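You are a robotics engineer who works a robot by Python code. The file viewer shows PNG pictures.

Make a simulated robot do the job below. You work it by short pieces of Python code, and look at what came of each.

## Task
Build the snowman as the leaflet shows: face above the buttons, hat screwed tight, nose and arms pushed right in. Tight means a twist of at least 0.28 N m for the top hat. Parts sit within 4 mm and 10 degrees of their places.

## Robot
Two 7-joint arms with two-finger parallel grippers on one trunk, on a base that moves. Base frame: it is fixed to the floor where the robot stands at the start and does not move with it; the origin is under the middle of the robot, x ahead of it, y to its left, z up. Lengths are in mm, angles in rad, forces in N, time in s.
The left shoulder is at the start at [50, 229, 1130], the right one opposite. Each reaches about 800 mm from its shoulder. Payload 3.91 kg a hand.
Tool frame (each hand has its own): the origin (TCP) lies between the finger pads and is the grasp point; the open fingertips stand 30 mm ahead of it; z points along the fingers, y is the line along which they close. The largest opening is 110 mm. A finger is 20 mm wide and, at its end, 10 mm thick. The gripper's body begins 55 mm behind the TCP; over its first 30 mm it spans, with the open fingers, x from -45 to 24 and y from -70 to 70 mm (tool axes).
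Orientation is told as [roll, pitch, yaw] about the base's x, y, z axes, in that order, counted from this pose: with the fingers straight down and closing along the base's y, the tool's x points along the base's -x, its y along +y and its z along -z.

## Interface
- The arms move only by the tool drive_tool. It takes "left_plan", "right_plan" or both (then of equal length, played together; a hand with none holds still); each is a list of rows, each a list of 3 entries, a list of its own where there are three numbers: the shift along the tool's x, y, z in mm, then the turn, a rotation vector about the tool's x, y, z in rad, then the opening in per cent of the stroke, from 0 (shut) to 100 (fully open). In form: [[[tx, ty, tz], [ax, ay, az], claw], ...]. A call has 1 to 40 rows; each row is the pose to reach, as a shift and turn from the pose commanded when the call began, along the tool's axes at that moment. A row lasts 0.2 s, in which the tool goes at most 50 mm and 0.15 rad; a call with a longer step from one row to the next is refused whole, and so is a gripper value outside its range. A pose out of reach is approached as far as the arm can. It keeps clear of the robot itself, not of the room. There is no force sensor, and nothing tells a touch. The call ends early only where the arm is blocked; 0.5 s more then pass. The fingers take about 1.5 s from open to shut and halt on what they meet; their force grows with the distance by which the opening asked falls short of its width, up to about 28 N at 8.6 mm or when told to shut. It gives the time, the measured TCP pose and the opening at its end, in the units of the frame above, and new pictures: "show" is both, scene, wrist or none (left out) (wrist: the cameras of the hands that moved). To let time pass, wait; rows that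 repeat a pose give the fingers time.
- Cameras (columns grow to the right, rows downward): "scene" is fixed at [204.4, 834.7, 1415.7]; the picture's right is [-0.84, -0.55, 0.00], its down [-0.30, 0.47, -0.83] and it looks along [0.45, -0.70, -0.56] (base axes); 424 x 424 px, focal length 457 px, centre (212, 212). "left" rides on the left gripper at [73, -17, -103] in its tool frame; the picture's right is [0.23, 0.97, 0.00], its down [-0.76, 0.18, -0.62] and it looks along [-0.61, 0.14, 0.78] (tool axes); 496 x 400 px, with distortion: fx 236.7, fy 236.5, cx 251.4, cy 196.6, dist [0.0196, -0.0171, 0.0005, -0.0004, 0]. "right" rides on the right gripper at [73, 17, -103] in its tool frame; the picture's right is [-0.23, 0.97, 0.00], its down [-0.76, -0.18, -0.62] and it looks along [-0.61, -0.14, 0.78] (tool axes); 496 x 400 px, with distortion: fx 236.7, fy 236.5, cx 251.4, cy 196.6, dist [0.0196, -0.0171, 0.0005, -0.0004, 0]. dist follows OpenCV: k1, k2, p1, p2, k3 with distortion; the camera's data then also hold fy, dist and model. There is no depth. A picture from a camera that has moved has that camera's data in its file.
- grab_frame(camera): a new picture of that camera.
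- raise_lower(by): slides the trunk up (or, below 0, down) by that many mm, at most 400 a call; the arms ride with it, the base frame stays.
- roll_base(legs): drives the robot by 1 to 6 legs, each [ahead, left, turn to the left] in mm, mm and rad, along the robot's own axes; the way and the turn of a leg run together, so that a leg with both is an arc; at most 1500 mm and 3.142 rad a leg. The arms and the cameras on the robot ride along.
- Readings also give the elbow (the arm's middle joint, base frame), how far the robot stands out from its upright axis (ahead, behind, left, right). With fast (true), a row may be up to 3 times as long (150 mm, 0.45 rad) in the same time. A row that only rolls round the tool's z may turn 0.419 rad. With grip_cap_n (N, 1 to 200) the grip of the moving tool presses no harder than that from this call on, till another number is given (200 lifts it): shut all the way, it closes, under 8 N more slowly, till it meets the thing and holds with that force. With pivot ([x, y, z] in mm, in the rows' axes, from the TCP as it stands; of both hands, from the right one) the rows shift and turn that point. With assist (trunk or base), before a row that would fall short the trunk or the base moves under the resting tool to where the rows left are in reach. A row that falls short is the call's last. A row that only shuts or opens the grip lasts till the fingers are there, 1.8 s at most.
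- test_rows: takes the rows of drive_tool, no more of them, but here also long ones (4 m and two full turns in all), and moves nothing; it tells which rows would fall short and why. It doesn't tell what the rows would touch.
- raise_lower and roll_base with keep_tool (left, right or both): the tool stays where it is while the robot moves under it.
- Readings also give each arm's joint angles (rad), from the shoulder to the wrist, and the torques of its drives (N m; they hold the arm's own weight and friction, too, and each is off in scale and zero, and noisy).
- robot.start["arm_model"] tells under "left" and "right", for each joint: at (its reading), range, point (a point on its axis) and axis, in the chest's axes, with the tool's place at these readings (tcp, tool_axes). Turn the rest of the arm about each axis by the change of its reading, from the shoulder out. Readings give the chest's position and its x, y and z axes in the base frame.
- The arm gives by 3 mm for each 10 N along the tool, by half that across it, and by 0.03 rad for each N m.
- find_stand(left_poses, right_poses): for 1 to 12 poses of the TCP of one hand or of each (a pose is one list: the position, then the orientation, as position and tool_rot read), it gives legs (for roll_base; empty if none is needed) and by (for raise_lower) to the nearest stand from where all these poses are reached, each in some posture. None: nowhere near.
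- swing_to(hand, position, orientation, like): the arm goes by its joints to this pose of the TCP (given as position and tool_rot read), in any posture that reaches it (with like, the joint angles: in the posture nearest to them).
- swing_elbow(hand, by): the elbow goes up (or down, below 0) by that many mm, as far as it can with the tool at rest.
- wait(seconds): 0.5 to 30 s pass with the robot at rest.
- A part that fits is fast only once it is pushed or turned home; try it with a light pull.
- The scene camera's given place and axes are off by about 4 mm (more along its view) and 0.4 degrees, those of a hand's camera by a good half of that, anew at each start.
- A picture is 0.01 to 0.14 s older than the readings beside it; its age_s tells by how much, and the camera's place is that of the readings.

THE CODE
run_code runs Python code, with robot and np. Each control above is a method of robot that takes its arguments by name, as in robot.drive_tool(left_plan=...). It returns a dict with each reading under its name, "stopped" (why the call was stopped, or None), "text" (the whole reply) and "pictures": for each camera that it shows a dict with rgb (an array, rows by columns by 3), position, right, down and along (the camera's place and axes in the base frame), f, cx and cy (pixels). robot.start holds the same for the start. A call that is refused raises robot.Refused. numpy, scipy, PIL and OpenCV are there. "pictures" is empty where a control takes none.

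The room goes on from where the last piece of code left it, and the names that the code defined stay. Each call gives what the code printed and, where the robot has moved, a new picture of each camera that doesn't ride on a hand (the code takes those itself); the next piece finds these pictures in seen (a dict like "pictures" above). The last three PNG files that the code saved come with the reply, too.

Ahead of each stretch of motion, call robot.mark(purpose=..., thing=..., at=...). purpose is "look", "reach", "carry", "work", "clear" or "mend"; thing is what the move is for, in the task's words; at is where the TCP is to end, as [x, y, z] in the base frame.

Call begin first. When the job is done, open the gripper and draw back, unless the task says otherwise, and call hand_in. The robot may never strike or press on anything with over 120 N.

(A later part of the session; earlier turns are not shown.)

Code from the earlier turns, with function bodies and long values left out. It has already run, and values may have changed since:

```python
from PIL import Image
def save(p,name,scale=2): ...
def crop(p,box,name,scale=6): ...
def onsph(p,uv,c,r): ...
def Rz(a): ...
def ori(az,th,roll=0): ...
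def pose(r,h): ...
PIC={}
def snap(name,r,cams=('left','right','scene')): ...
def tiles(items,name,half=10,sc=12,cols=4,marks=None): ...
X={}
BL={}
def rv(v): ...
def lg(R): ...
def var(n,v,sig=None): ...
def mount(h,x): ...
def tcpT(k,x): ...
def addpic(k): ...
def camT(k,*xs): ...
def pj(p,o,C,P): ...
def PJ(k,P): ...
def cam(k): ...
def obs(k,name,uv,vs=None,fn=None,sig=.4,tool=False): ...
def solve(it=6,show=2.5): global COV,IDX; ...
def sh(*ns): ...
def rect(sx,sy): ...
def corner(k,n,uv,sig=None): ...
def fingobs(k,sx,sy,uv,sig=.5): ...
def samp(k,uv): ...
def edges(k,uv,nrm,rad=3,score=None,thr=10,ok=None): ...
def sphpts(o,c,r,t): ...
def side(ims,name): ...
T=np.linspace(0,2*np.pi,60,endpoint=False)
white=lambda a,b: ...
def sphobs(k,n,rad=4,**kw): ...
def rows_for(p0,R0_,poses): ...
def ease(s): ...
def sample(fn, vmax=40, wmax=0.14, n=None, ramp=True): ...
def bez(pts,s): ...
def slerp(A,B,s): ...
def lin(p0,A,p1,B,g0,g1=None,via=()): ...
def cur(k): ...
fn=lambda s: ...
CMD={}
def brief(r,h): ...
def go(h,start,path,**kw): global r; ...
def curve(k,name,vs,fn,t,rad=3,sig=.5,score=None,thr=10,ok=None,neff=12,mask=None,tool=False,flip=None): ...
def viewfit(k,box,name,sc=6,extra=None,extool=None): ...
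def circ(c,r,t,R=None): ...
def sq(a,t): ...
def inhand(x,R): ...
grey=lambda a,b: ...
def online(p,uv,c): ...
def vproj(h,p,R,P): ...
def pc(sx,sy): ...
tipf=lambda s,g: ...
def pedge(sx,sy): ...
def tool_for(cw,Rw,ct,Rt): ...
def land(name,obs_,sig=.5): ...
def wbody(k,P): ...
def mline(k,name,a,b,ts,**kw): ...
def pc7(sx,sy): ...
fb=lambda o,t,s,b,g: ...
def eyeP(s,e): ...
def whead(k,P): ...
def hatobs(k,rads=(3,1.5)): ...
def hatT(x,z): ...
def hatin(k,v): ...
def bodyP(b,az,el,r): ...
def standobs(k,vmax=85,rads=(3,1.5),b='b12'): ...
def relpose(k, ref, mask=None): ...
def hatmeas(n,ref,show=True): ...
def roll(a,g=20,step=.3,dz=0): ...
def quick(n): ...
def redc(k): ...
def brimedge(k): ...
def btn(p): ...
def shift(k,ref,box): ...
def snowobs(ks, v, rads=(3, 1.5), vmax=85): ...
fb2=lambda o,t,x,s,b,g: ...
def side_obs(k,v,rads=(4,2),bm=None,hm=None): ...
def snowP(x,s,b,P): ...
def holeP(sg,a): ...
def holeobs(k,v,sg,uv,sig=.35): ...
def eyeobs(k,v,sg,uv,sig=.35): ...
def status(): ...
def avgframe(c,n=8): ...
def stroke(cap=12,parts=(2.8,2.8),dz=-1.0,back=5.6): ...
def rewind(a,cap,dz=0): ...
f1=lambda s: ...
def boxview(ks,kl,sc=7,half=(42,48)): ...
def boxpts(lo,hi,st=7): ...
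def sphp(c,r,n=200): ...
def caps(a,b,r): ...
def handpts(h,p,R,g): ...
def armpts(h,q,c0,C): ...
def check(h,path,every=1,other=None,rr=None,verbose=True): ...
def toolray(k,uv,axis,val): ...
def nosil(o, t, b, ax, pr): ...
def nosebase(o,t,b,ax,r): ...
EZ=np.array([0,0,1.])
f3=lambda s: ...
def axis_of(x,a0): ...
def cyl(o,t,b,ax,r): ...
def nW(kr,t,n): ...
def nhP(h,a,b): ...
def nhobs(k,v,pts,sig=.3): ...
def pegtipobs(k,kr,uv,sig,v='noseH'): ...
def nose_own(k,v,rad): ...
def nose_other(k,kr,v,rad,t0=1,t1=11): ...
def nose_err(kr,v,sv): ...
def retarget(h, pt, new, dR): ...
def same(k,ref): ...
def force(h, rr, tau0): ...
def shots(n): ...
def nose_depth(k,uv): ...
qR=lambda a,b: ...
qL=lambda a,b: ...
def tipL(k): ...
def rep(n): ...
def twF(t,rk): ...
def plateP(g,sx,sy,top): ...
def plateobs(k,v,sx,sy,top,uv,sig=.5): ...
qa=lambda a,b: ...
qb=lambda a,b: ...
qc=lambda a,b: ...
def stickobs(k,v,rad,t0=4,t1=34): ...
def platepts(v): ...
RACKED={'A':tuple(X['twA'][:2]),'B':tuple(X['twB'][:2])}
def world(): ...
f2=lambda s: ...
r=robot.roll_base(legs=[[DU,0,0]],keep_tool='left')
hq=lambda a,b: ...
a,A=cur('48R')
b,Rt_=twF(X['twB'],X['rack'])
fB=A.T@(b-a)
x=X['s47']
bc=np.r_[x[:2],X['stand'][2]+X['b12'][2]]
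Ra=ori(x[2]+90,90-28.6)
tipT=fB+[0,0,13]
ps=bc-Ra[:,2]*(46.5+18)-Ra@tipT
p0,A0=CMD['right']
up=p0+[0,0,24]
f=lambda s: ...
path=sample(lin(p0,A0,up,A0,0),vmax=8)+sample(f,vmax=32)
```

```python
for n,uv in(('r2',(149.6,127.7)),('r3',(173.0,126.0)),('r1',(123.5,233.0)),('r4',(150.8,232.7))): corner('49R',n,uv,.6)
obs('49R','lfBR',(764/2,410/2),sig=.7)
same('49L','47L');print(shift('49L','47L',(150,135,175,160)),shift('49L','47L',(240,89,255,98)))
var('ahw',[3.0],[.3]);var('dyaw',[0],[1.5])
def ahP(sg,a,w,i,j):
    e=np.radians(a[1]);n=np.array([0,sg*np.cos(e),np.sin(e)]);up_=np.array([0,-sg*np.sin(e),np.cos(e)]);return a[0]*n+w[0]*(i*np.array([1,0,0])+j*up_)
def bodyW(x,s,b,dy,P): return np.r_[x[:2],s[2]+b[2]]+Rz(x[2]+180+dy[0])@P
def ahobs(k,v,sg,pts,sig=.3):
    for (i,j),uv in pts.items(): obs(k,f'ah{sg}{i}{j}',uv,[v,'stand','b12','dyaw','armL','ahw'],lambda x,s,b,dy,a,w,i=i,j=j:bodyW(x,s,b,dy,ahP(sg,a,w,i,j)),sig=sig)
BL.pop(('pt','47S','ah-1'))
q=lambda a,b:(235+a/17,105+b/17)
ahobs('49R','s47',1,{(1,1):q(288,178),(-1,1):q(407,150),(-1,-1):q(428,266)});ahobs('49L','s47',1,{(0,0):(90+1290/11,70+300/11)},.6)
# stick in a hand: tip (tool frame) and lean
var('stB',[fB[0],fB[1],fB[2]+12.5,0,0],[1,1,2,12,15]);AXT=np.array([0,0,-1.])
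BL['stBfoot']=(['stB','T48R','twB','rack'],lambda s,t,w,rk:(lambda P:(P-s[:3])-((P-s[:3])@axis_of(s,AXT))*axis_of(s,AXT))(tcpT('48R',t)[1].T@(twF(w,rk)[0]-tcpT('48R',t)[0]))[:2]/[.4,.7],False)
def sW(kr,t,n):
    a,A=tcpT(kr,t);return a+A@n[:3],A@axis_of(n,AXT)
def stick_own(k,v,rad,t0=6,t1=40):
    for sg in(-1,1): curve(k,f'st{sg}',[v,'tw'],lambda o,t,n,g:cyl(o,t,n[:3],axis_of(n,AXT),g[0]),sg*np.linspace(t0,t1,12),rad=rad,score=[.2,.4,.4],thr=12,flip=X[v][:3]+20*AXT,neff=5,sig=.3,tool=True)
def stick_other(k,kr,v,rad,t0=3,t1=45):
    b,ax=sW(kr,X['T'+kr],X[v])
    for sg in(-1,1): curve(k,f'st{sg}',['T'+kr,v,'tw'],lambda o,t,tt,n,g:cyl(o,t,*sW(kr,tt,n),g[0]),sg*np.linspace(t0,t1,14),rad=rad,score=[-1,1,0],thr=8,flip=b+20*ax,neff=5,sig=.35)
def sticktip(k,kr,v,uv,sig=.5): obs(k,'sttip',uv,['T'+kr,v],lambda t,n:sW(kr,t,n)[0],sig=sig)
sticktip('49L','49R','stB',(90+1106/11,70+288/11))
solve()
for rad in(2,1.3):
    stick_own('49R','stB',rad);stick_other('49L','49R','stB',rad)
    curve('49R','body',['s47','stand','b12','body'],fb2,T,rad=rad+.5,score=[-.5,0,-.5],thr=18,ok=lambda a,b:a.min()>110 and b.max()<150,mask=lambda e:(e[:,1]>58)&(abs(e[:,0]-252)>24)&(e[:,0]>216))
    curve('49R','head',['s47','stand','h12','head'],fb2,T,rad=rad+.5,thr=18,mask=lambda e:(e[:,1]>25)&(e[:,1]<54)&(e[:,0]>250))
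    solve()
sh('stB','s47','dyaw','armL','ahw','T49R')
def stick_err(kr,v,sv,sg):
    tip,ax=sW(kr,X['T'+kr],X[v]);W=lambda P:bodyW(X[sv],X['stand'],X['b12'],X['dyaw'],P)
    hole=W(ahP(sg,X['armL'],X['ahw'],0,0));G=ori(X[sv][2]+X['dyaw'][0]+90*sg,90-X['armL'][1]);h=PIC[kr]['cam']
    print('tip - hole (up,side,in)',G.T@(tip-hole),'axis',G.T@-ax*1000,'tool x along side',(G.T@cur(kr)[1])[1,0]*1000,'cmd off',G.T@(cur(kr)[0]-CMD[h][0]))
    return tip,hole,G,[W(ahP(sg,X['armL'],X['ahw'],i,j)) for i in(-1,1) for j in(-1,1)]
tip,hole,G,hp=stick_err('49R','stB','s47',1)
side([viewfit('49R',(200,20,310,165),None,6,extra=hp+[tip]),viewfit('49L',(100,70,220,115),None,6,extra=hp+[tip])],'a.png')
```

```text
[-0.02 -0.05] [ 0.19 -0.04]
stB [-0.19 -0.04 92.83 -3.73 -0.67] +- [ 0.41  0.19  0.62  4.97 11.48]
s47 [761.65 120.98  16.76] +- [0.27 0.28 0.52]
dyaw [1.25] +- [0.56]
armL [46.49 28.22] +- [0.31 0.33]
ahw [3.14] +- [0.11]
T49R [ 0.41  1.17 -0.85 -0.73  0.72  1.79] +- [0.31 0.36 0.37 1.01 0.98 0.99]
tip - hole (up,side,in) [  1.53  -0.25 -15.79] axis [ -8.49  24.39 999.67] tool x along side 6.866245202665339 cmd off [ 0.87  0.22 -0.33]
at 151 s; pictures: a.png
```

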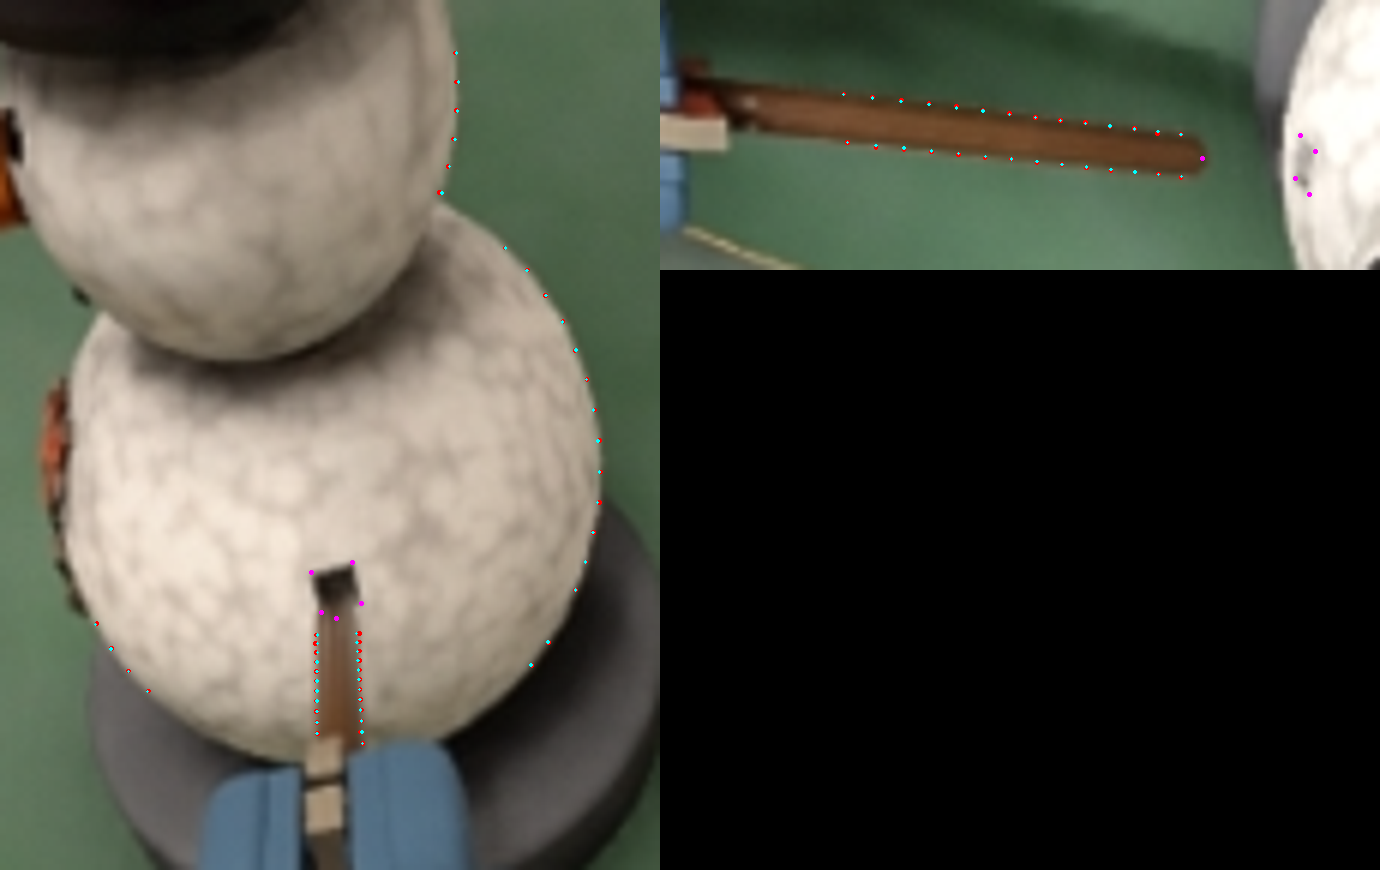

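```python
def aligned(kr,v,G,frac=.85):
    ax=-sW(kr,X['T'+kr],X[v])[1];return rv(np.cross(ax,G[:,2])*frac)
p0,A0=CMD['right'];p1,A1=retarget('right',tip,hole-3*G[:,2]+.2*G[:,0],aligned('49R','stB',G))
robot.mark(purpose='work',thing='twig arm (push it into the right hole)',at=(p1+18*G[:,2]).tolist())
go('right',(p0,A0),sample(lin(p0,A0,p1,A1,0),vmax=4))
def shotsB(n):
    snap(n,r);addpic(n+'R');addpic(n+'L')
    side([Image.fromarray(PIC[n+'R']['rgb']).crop((238,105,274,160)).resize((540,825),Image.BICUBIC),Image.fromarray(PIC[n+'L']['rgb']).crop((105,70,220,115)).resize((920,360),Image.BICUBIC)],'a.png')
shotsB('50')
```

```text
t 152.0 stopped None
  right [799.1, 2.2, 942.7] [-0.015, 1.076, -1.273] gap 3.3 
   q [1.374, 0.367, -1.482, 0.866, -0.639, 1.232, -1.501] 
   tau [18.45, 1.71, 5.04, 0.32, 0.56, 0.26, -0.02] elbow [602.9, -317.2, 1064.9]
  chest [217.7, -50.4, 1122.9] ["right joints allow a turn about the tool's z of: [4.887, -1.571]"]
  off target (tool axes) [ 1.47 -0.93  0.07] [-0.64 -2.68 -2.81] world [-1.11  0.44  1.27]
at 152 s; pictures: scene, a.png
```

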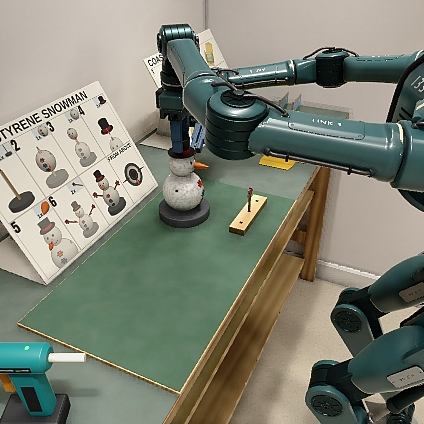

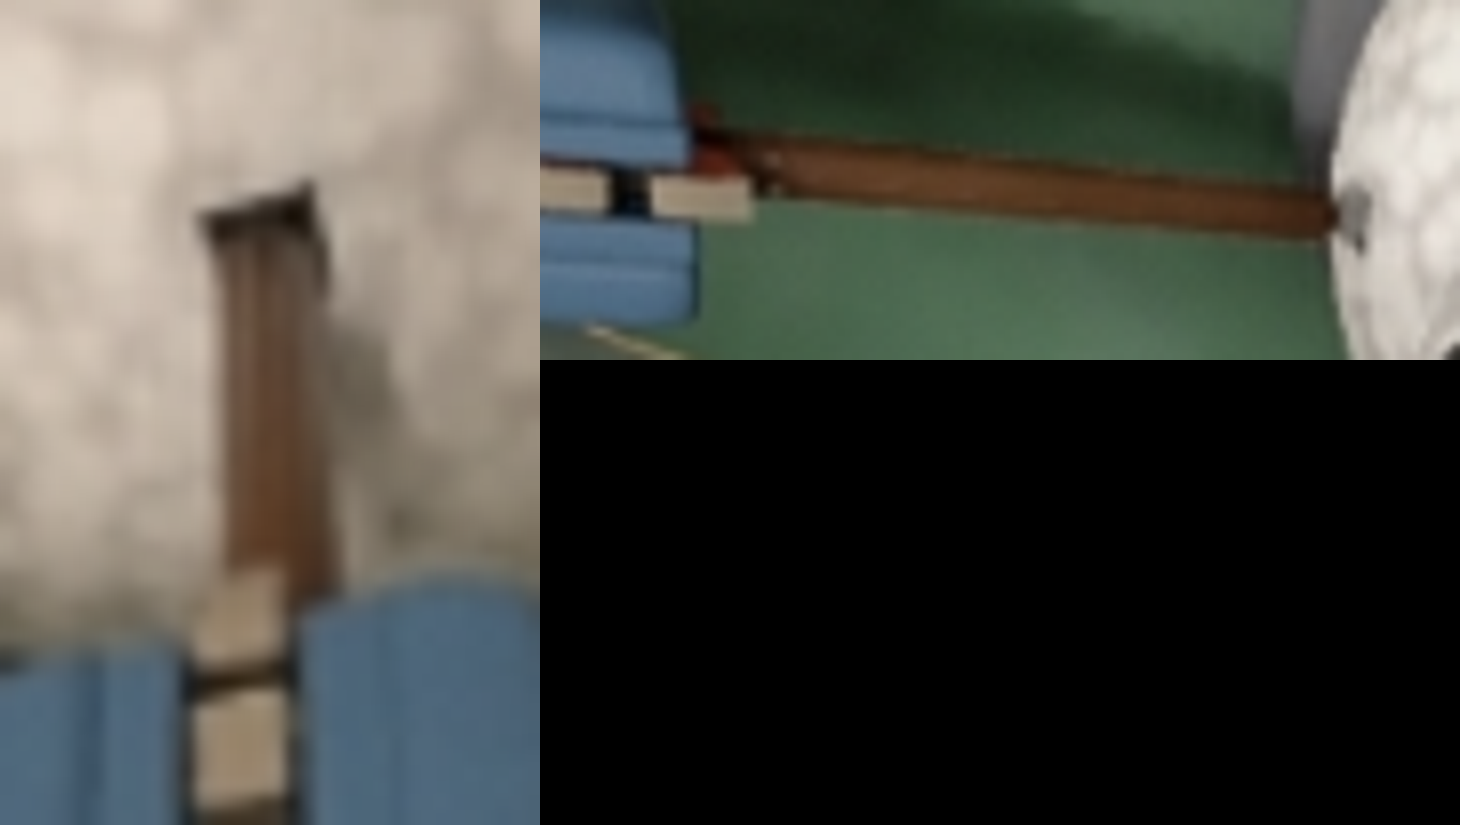

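```python
same('50L','47L')
for nm,uv,d,c in relpose('50R','49R'):
    if c<15: corner('50R',nm,uv)
q=lambda a,b:(238+a/15,105+b/15)
ahobs('50R','s47',1,{(1,1):q(196,211),(-1,1):q(314,180),(-1,-1):q(332,298)})
sticktip('50L','50R','stB',(105+(1338-540)/8,70+215/8));solve()
for rad in(2,1.3):
    stick_own('50R','stB',rad,8,40);stick_other('50L','50R','stB',rad,5,45)
    curve('50R','body',['s47','stand','b12','body'],fb2,T,rad=rad+.5,score=[-.5,0,-.5],thr=18,ok=lambda a,b:a.min()>110 and b.max()<150,mask=lambda e:(e[:,1]>58)&(abs(e[:,0]-252)>26)&(e[:,0]>216))
    solve()
sh('stB','dyaw');tip,hole,G,hp=stick_err('50R','stB','s47',1)
side([viewfit('50R',(238,105,274,160),None,15,extra=hp+list(circ(tip,1.8,T[::5],G))),viewfit('50L',(160,70,220,115),None,12,extra=hp+[tip])],'a.png')
```

```text
stB [ 0.01 -0.1  92.74 -0.04  3.06] +- [ 0.38  0.17  0.5   3.92 10.08]
dyaw [1.08] +- [0.54]
tip - hole (up,side,in) [ 0.02  0.05 -2.59] axis [ -1.73  -2.85 999.99] tool x along side 6.959442185364205 cmd off [0.69 0.07 0.13]
at 152 s; pictures: a.png
```

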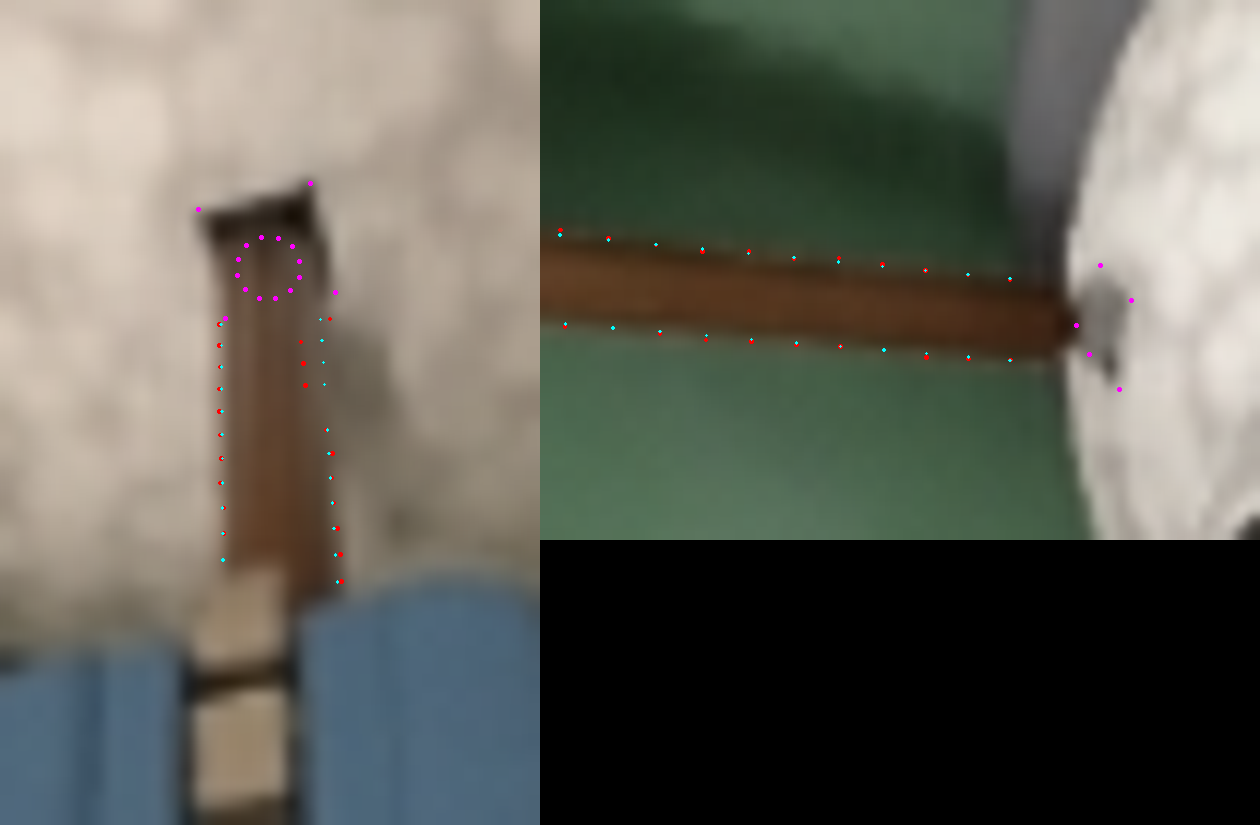

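```python
tauR0=np.array(r['right_joint torques']);tauL0=np.array(r['left_joint torques']);P50=CMD['right'][0].copy();d0=2.6
def repB(n):
    shotsB(n);f_=G.T@force('right',r,tauR0);p,A=pose(r,'right');pc=PIC[n+'R']['position']-A@mount('right',X['Gright'])[0]
    dep=[(G.T@(v+A@X['stB'][:3]-hole))[2] for v in(p,pc)]
    print('   force right (up,side,in)',f_,'left',G.T@force('left',r,tauL0),'depth',np.round(dep,1),'cmd depth',round((G.T@(CMD['right'][0]-P50))[2]-d0,1),'stand',shift(n+'S','49S',(156,200,213,230)));return f_[2]
for n,d in(('51',8),('52',14),('53',19),('54',24),('55',29)):
    p0,A0=CMD['right'];p1=P50+G[:,2]*d
    go('right',(p0,A0),sample(lin(p0,A0,p1,A0,0),vmax=2.5))
    if repB(n)>6: break
```

```text
t 153.4 stopped None
  right [797.8, 7.5, 938.8] [-0.018, 1.078, -1.279] gap 3.3 
   q [1.367, 0.356, -1.484, 0.867, -0.641, 1.22, -1.497] 
   tau [18.89, 0.96, 5.62, 0.92, 0.83, 0.13, -0.03] elbow [603.7, -315.7, 1065.2]
  chest [217.8, -50.5, 1122.9] ["right joints allow a turn about the tool's z of: [4.887, -1.571]"]
  off target (tool axes) [ 0.6  -0.54 -1.29] [-2.92 -0.63 -0.  ] world [-0.25 -0.97  1.14]
   force right (up,side,in) [1.5  0.35 0.89] left [-0.91  0.48 -0.59] depth [4.  3.3] cmd depth 5.4 stand [0. 0.]
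t 154.4 stopped None
  right [796.9, 12.4, 936.0] [-0.02, 1.078, -1.279] gap 3.3 
   q [1.361, 0.344, -1.482, 0.862, -0.642, 1.213, -1.499] 
   tau [19.64, 0.6, 5.82, 1.24, 0.79, 0.17, 0.01] elbow [601.8, -312.4, 1062.9]
  chest [217.8, -50.4, 1122.9] ["right joints allow a turn about the tool's z of: [4.887, -1.571]"]
  off target (tool axes) [ 0.47  0.1  -1.61] [-0.92 -0.63 -0.  ] world [ 0.47 -1.11  1.17]
   force right (up,side,in) [2.23 0.19 0.84] left [ 0.15 -0.55 -0.68] depth [ 9.7 11.9] cmd depth 11.4 stand [-0.    0.01]
t 155.5 stopped None
  right [795.9, 17.1, 934.0] [-0.018, 1.079, -1.277] gap 3.3 
   q [1.356, 0.339, -1.484, 0.866, -0.646, 1.201, -1.497] 
   tau [19.86, 1.72, 5.44, 1.72, 0.77, 0.16, 0.08] elbow [601.4, -308.7, 1061.5]
  chest [217.8, -50.4, 1122.9] ["right joints allow a turn about the tool's z of: [4.887, -1.571]"]
  off target (tool axes) [ 0.96  0.58 -1.46] [-1.16  0.35 -0.97] world [ 0.82 -0.61  1.53]
   force right (up,side,in) [ 1.9  -0.49 -0.37] left [-0.54 -0.1  -0.87] depth [14.8 16.4] cmd depth 16.4 stand [-0.02  0.03]
t 156.4 stopped None
  right [793.0, 21.0, 930.9] [-0.02, 1.078, -1.279] gap 3.3 
   q [1.354, 0.332, -1.484, 0.866, -0.649, 1.194, -1.496] 
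   tau [19.74, 0.47, 5.48, 1.76, 0.82, 0.13, 0.07] elbow [600.5, -310.1, 1060.6]
  chest [217.8, -50.4, 1122.9] ["right joints allow a turn about the tool's z of: [4.887, -1.571]"]
  off target (tool axes) [ 0.38 -0.98 -0.93] [-0.92 -0.63 -0.  ] world [-0.73 -0.9   0.79]
   force right (up,side,in) [ 2.34 -0.    1.39] left [-0.58 -0.15 -0.91] depth [20.3 19.8] cmd depth 21.4 stand [-0.03  0.04]
t 157.5 stopped None
  right [791.8, 26.4, 928.4] [-0.018, 1.08, -1.277] gap 3.3 
   q [1.347, 0.321, -1.484, 0.864, -0.651, 1.185, -1.497] 
   tau [18.09, 0.71, 5.57, 0.87, 0.62, 0.23, 0.0] elbow [602.9, -305.9, 1058.7]
  chest [217.8, -50.4, 1122.9] ["right joints allow a turn about the tool's z of: [4.887, -1.571]"]
  off target (tool axes) [ 0.78 -0.46  0.1 ] [-1.16  1.35 -0.99] world [-0.58  0.3   0.65]
   force right (up,side,in) [0.79 0.13 1.59] left [-0.53 -0.61 -0.94] depth [26.4 27.5] cmd depth 26.4 stand [-0.04  0.05]
at 158 s; pictures: scene, a.png
```

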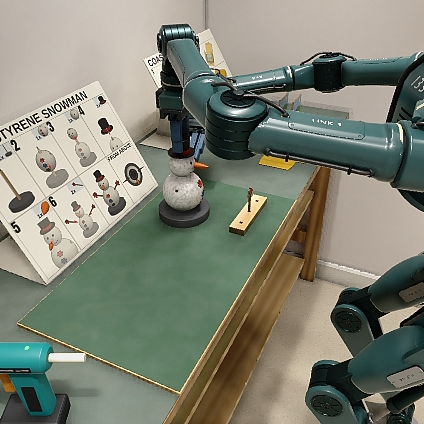

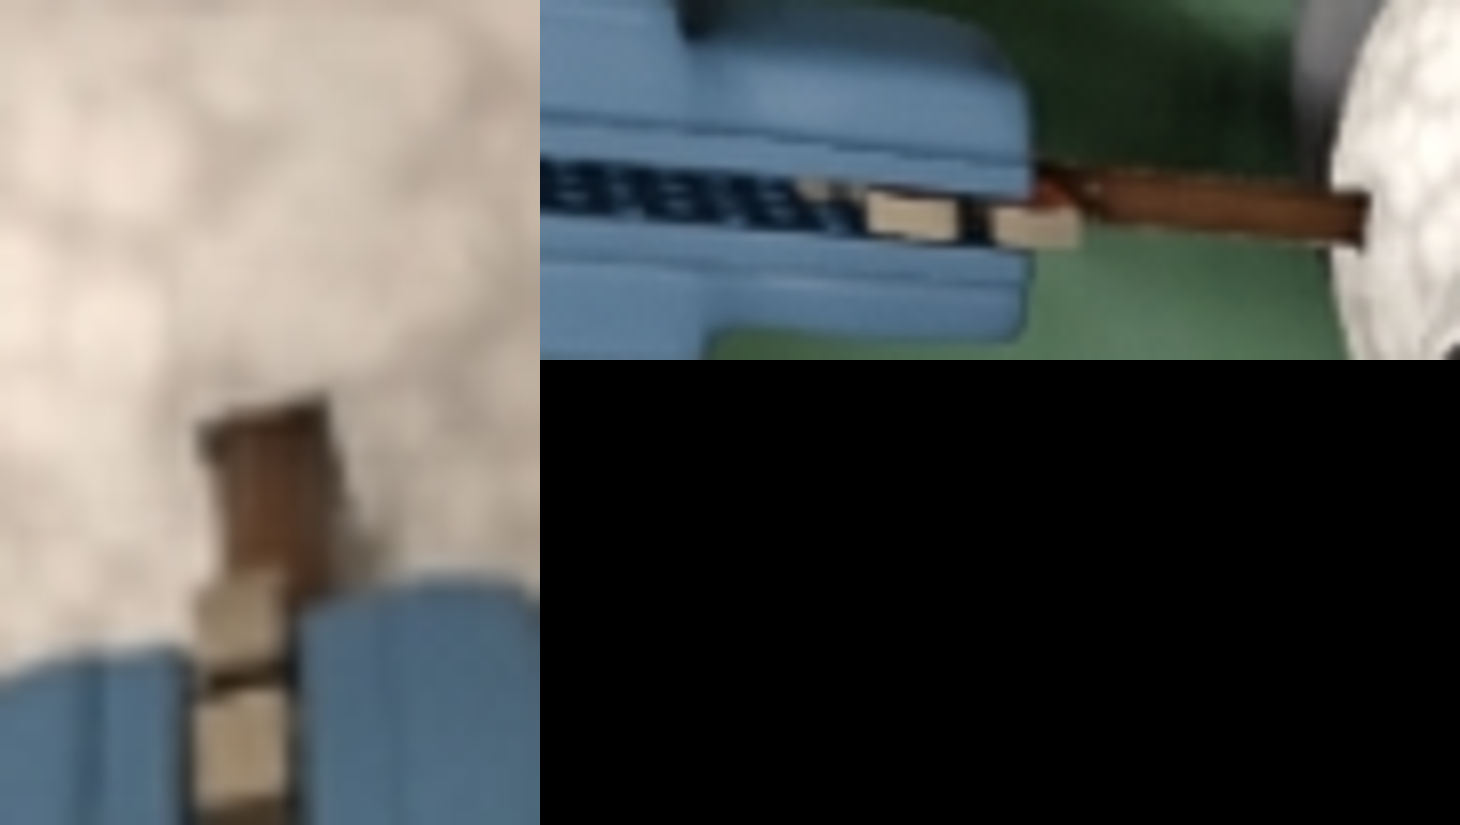

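```python
for n,d in(('56',34),('57',38),('58',42)):
    p0,A0=CMD['right'];p1=P50+G[:,2]*d
    go('right',(p0,A0),sample(lin(p0,A0,p1,A0,0),vmax=2.5))
    if repB(n)>5: break
```

```text
t 158.6 stopped None
  right [791.6, 26.9, 928.1] [-0.021, 1.081, -1.278] gap 3.3 
   q [1.346, 0.318, -1.484, 0.859, -0.651, 1.185, -1.497] 
   tau [17.53, -1.49, 4.81, 1.52, 0.73, 0.02, -0.02] elbow [602.0, -307.0, 1059.9]
  chest [217.6, -50.7, 1122.9] ["right joints allow a turn about the tool's z of: [4.887, -1.571]"]
  off target (tool axes) [ 0.77 -0.52 -4.28] [ 0.96  2.36 -0.54] world [ 0.57 -3.4   2.7 ]
   force right (up,side,in) [1.02 1.12 5.93] left [-0.01 -1.92 -2.03] depth [27.  28.2] cmd depth 31.4 stand [-0.04  0.06]
at 159 s; pictures: scene, a.png
```

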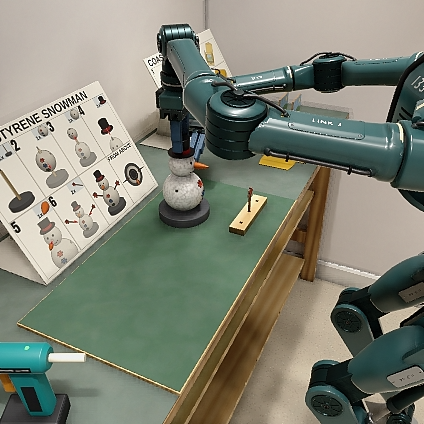

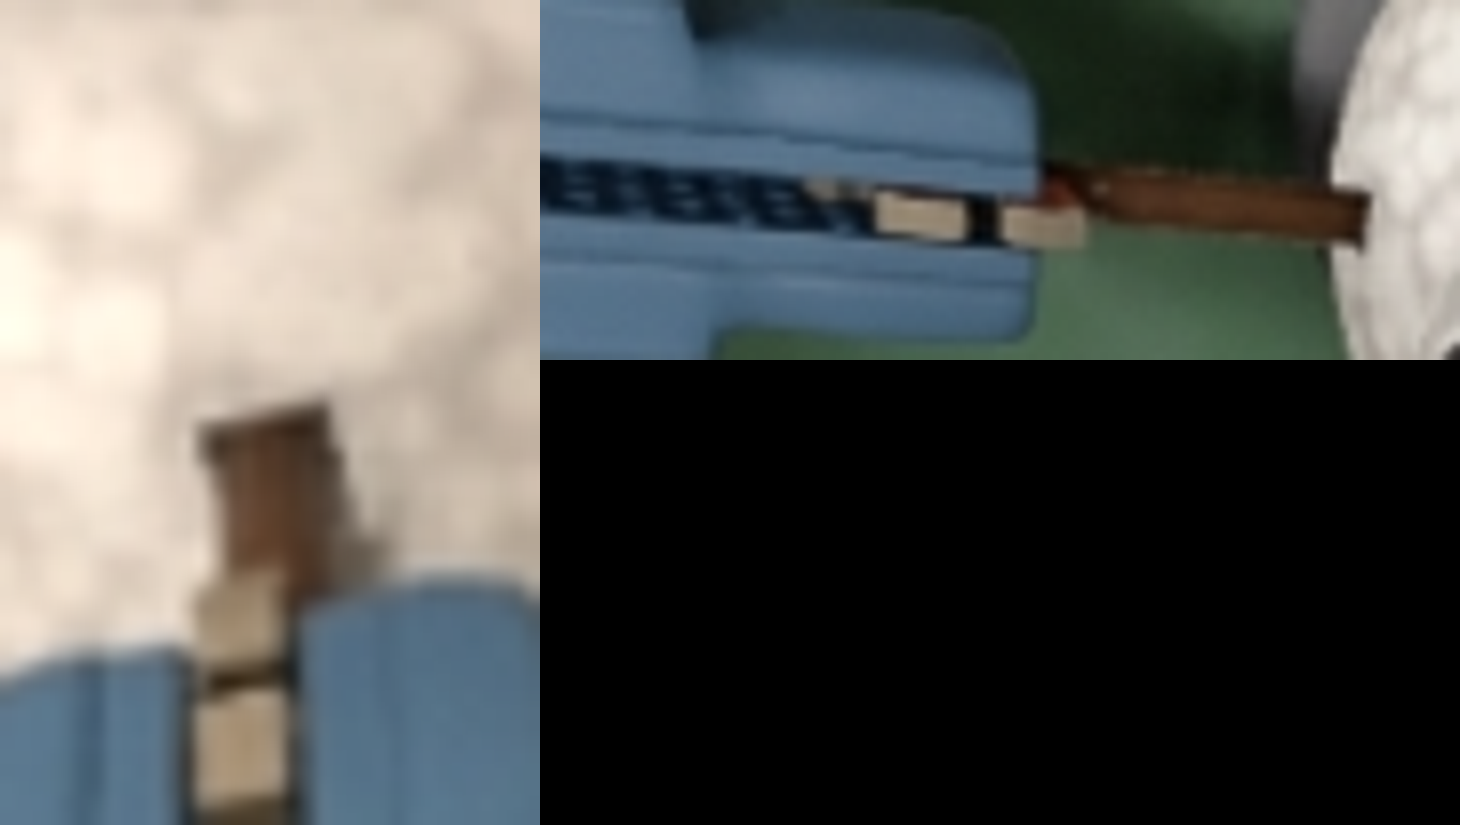

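```python
land('lfA',[('33R',(599/2,182/2)),('23R',(936/2,272/2)),('22R',(835/2,261/2)),('4L',(721/2,180/2)),('49R',(797/2,283/2))],.8);solve();sh('lfBL','lfBR','lfA')
a_,b_,c_=X['lfBL'],X['lfBR'],X['lfA'];e1=(b_-a_)/np.linalg.norm(b_-a_);e2=c_-a_;e2-=e1*(e2@e1);e2/=np.linalg.norm(e2);print(e1,e2,np.linalg.norm(b_-a_))
def rectify(k,u0,u1,v0,v1,sc=6):
    uu,vv=np.meshgrid(np.arange(u0,u1,1/sc),np.arange(v1,v0,-1/sc));P=a_+uu[...,None]*e1+vv[...,None]*e2
    uv=PJ(k,P.reshape(-1,3)).reshape(*uu.shape,2);return Image.fromarray(np.clip(samp(k,uv),0,255).astype('uint8'))
side([rectify('22R',205,420,10,150,6)],'a.png');side([rectify('4L',205,420,10,150,6)],'b.png')
```

```text
lfBL [843.8  461.38 805.85] +- [0.86 0.62 1.  ]
lfBR [902.36  45.71 804.  ] +- [0.74 0.34 1.  ]
lfA [909.51 105.12 835.26] +- [0.86 0.58 0.97]
[ 0.14 -0.99 -0.  ] [0.44 0.06 0.9 ] 419.7830722440674
at 159 s; pictures: a.png, b.png
```

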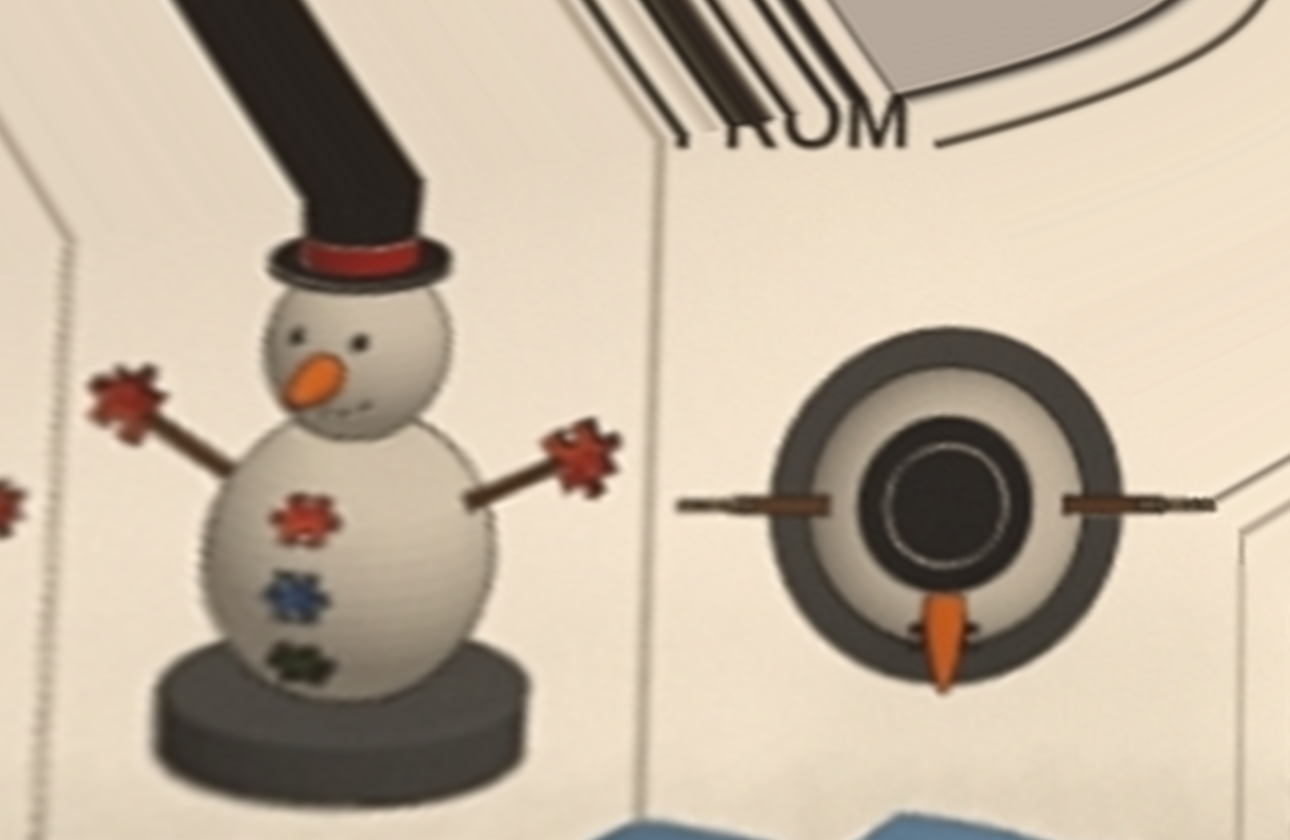

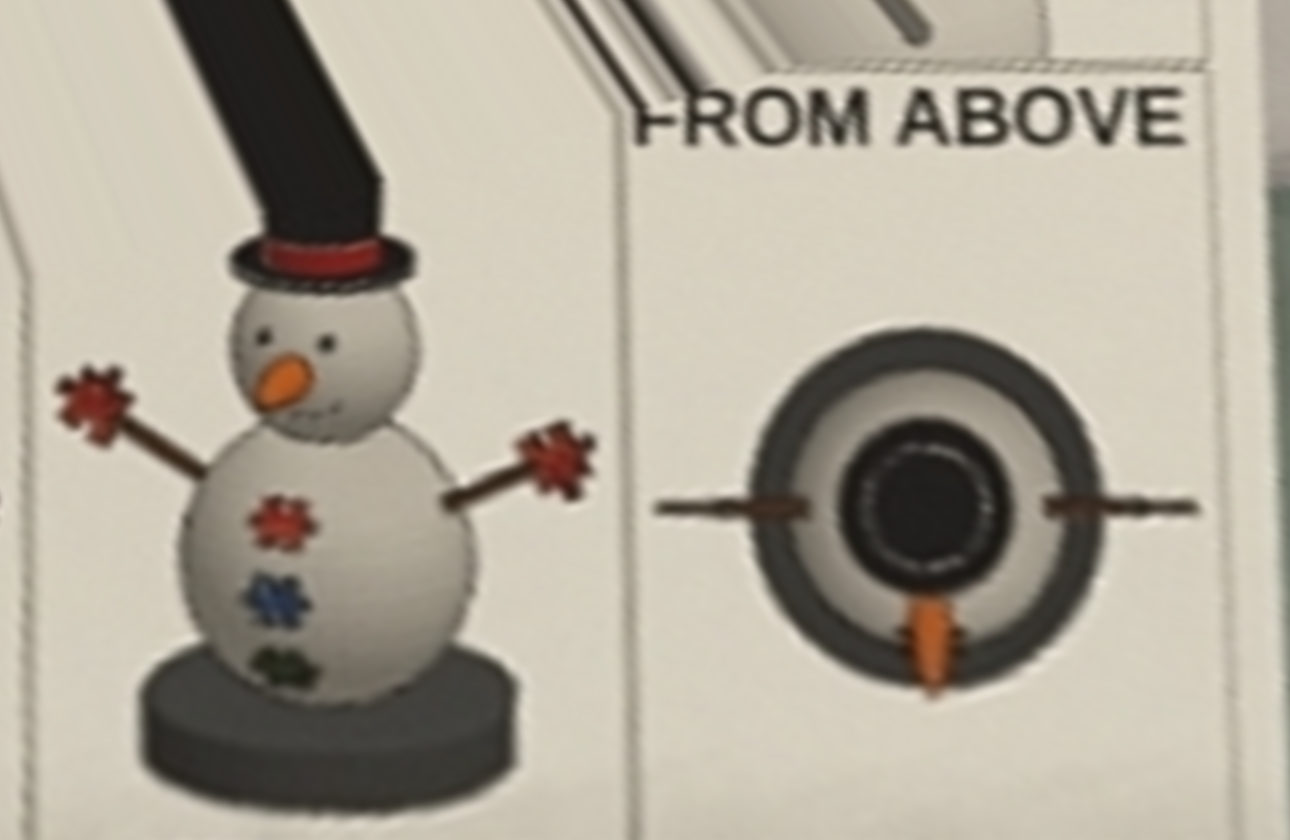

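```python
p0,A0=CMD['right'];p1=P50+G[:,2]*39.5
go('right',(p0,A0),sample(lin(p0,A0,p1,A0,0),vmax=2.5));repB('57')
p0,A0=CMD['right'];p1=P50+G[:,2]*31.5
go('right',(p0,A0),sample(lin(p0,A0,p1,A0,0),vmax=3));repB('58')
print('plate',shift('57L','56L',(144,92,176,103)),shift('58L','56L',(144,92,176,103)),'hole',shift('57L','56L',(200,90,212,104)),shift('58L','56L',(200,90,212,104)))
```

```text
t 159.6 stopped None
  right [792.6, 27.1, 927.9] [-0.022, 1.084, -1.279] gap 3.3 
   q [1.344, 0.309, -1.48, 0.843, -0.651, 1.192, -1.503] 
   tau [14.58, -5.5, 3.41, 3.08, 0.41, -0.65, 0.0] elbow [601.5, -302.3, 1056.9]
  chest [217.2, -50.3, 1124.3] ["right joints allow a turn about the tool's z of: [4.887, -1.571]"]
  off target (tool axes) [ 0.54  0.48 -9.79] [ 1.08  5.37 -0.13] world [ 3.06 -7.82  5.1 ]
   force right (up,side,in) [-0.28  3.96 16.13] left [-2.53 -1.39 -4.15] depth [27.  29.1] cmd depth 36.9 stand [-0.25  0.26]
t 160.5 stopped None
  right [792.9, 27.2, 928.0] [-0.019, 1.082, -1.279] gap 3.3 
   q [1.346, 0.316, -1.48, 0.857, -0.653, 1.185, -1.497] 
   tau [18.54, 0.89, 5.15, 1.63, 0.66, 0.25, 0.07] elbow [602.6, -304.0, 1061.1]
  chest [218.6, -49.0, 1122.9] ["right joints allow a turn about the tool's z of: [4.887, -1.571]"]
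  off target (tool axes) [ 0.64  0.82 -1.84] [-1.92  3.37 -0.08] world [ 1.2  -1.    1.43]
   force right (up,side,in) [ 1.05 -0.54  1.51] left [-0.7  -1.49 -3.49] depth [26.9 28.2] cmd depth 28.9 stand [-0.31  0.31]
plate [-0.02  0.92] [-0.19  0.19] hole [-0.01  0.19] [-0.06 -0.  ]
at 161 s; pictures: scene, a.png
```

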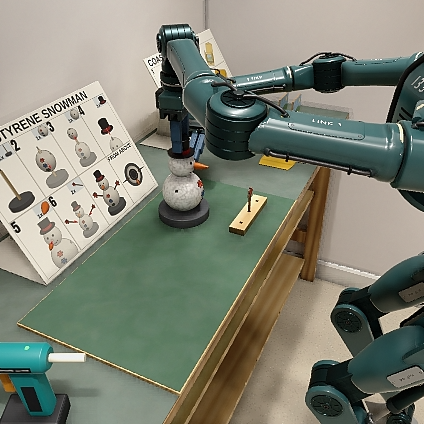

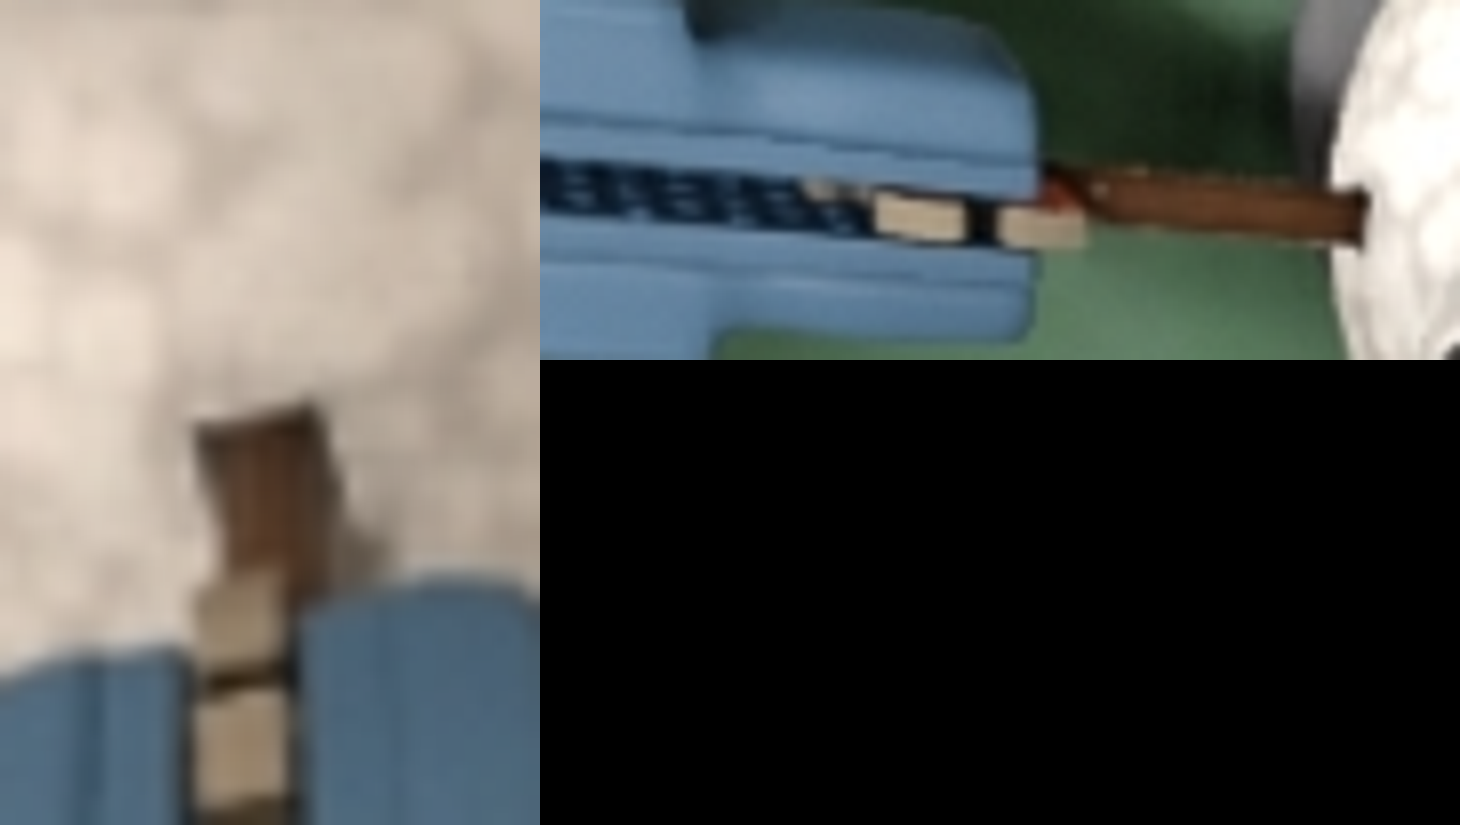

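```python
p0,A0=CMD['left'];pa=p0+[0,0,4.5];pb=pa+[0,0,42]
b,Rt_=twF(X['twA'],X['rack']);RAp=ori(8-90,0);gA=b+Rt_[:,2]*75;hA=gA+[0,0,50]
path1=[(pa,A0,15),(pa,A0,55),(pa,A0,55)]+sample(lin(pa,A0,pb,A0,55),vmax=20)
f2=lambda s:(bez([pb,pb+[-60,-5,15],hA+[-5,10,80],hA],s),slerp(A0,RAp,s),55-33*s)
path2=sample(f2,vmax=32);check('left',path1[2:]+path2+[(gA,RAp,14)],1)
print(robot.test_rows(left_plan=rows_for(p0,A0,path1+path2+[(gA,RAp,14)]))['text'])
```

```text
1 [ 761.  122. 1015.] e0 [ 1.66  0.3  -1.45  1.14 -1.55  1.74 -2.1 ] {'snow': 9, 'A': 166, 'rack': 193, 'nose': 48, 'other': 67}
2 [ 761.  122. 1022.] e0 [ 1.67  0.29 -1.44  1.13 -1.55  1.76 -2.1 ] {'snow': 9, 'A': 171, 'rack': 200, 'nose': 54, 'other': 73}
3 [ 761.  122. 1037.] e0 [ 1.7   0.28 -1.43  1.11 -1.53  1.78 -2.11] {'snow': 9, 'A': 180, 'rack': 212, 'nose': 67, 'other': 86}
4 [ 761.  122. 1052.] e0 [ 1.72  0.28 -1.43  1.09 -1.52  1.8  -2.12] {'snow': 18, 'A': 190, 'rack': 225, 'nose': 80, 'other': 93}
5 [ 761.  122. 1057.] e0 [ 1.73  0.27 -1.42  1.08 -1.52  1.81 -2.12] {'snow': 22, 'A': 193, 'rack': 229, 'nose': 84, 'other': 93}
6 [ 752.  121. 1059.] e0 [ 1.73  0.29 -1.42  1.14 -1.51  1.82 -2.02] {'snow': 22, 'A': 190, 'rack': 226, 'nose': 83, 'other': 97}
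7 [ 735.  117. 1060.] e0 [ 1.73  0.33 -1.41  1.24 -1.49  1.82 -1.83] {'snow': 23, 'A': 181, 'rack': 218, 'nose': 82, 'other': 104}
8 [ 717.  111. 1058.] e0 [ 1.73  0.36 -1.41  1.34 -1.47  1.82 -1.63] {'snow': 24, 'A': 168, 'rack': 210, 'nose': 79, 'other': 110}
9 [ 700.  104. 1054.] e0 [ 1.72  0.39 -1.41  1.43 -1.46  1.81 -1.44] {'snow': 31, 'A': 153, 'rack': 202, 'nose': 75, 'other': 110}
10 [ 683.   95. 1047.] e0 [ 1.72  0.41 -1.41  1.52 -1.45  1.79 -1.24] {'snow': 41, 'A': 138, 'rack': 193, 'nose': 71, 'other': 111}
11 [ 668.   86. 1038.] e0 [ 1.7   0.42 -1.42  1.59 -1.44  1.77 -1.05] {'snow': 54, 'A': 122, 'rack': 183, 'nose': 65, 'other': 111}
12 [ 654.   77. 1026.] e0 [ 1.69  0.42 -1.43  1.66 -1.44  1.75 -0.87] {'snow': 63, 'A': 107, 'rack': 171, 'nose': 60, 'other': 111}
13 [ 642.   69. 1012.] e0 [ 1.67  0.42 -1.45  1.71 -1.46  1.72 -0.69] {'snow': 73, 'A': 91, 'rack': 157, 'nose': 57, 'other': 110}
14 [634.  61. 995.] e0 [ 1.65  0.42 -1.47  1.75 -1.48  1.69 -0.52] {'snow': 74, 'A': 74, 'rack': 140, 'nose': 58, 'other': 111}
15 [628.  55. 977.] e0 [ 1.62  0.41 -1.49  1.78 -1.51  1.66 -0.37] {'snow': 71, 'A': 56, 'rack': 122, 'nose': 62, 'other': 101}
16 [626.  50. 956.] e0 [ 1.59  0.4  -1.52  1.79 -1.54  1.62 -0.22] {'snow': 70, 'A': 36, 'rack': 101, 'nose': 62, 'other': 92}
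17 [626.  49. 949.] e0 [ 1.58  0.4  -1.53  1.79 -1.55  1.61 -0.18] {'snow': 68, 'A': 30, 'rack': 95, 'nose': 62, 'other': 90}
18 [626.  49. 899.] e0 [ 1.5   0.4  -1.59  1.78 -1.65  1.54 -0.19] {'snow': 60, 'A': 5, 'rack': 44, 'nose': 32, 'other': 78}
every row is in reach
at 161 s; pictures: scene
```

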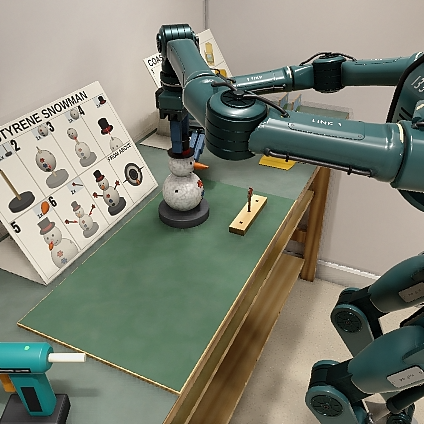

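```python
robot.mark(purpose='clear',thing='top hat',at=pb.tolist())
go('left',(p0,A0),path1)
robot.mark(purpose='reach',thing='twig arm (left)',at=gA.tolist())
go('left',CMD['left'],path2);print('right force',G.T@force('right',r,tauR0))
snap('59',r);addpic('59L');addpic('59R');save(PIC['59L'],'left.png');save(PIC['59R'],'right.png')
```

```text
t 163.2 stopped None
  left [760.5, 120.4, 1058.7] [0.005, -0.006, 0.338] gap 60.5 
   q [1.735, 0.271, -1.424, 1.082, -1.524, 1.812, -2.115] 
   tau [18.74, 0.34, 5.29, -0.98, -0.01, 0.01, -0.19] elbow [522.3, 291.2, 1175.4]
  chest [218.8, -49.3, 1123.0] ["left joints allow a turn about the tool's z of: [0.873, -5.061]"]
  off target (tool axes) [ 0.73 -1.02 -1.84] [-5.01 -5.99 -3.49] world [-0.35 -1.21  1.84]
t 166.2 stopped None
  left [628.5, 47.8, 951.0] [-0.005, -0.003, 1.709] gap 24.1 
   q [1.616, 0.393, -1.578, 1.777, -1.534, 1.576, -0.19] 
   tau [15.24, 1.01, 6.31, -0.64, -0.04, -0.12, -0.15] elbow [512.0, 324.2, 1140.6]
  chest [218.0, -51.0, 1125.9] ["left joints allow a turn about the tool's z of: [2.793, -3.142]"]
  off target (tool axes) [ 1.66 -1.91 -1.61] [ 5.   -3.    1.43] world [ 2.12 -1.38  1.61]
right force [-0.23 -0.09  0.97]
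at 166 s; pictures: scene, left.png, right.png
```

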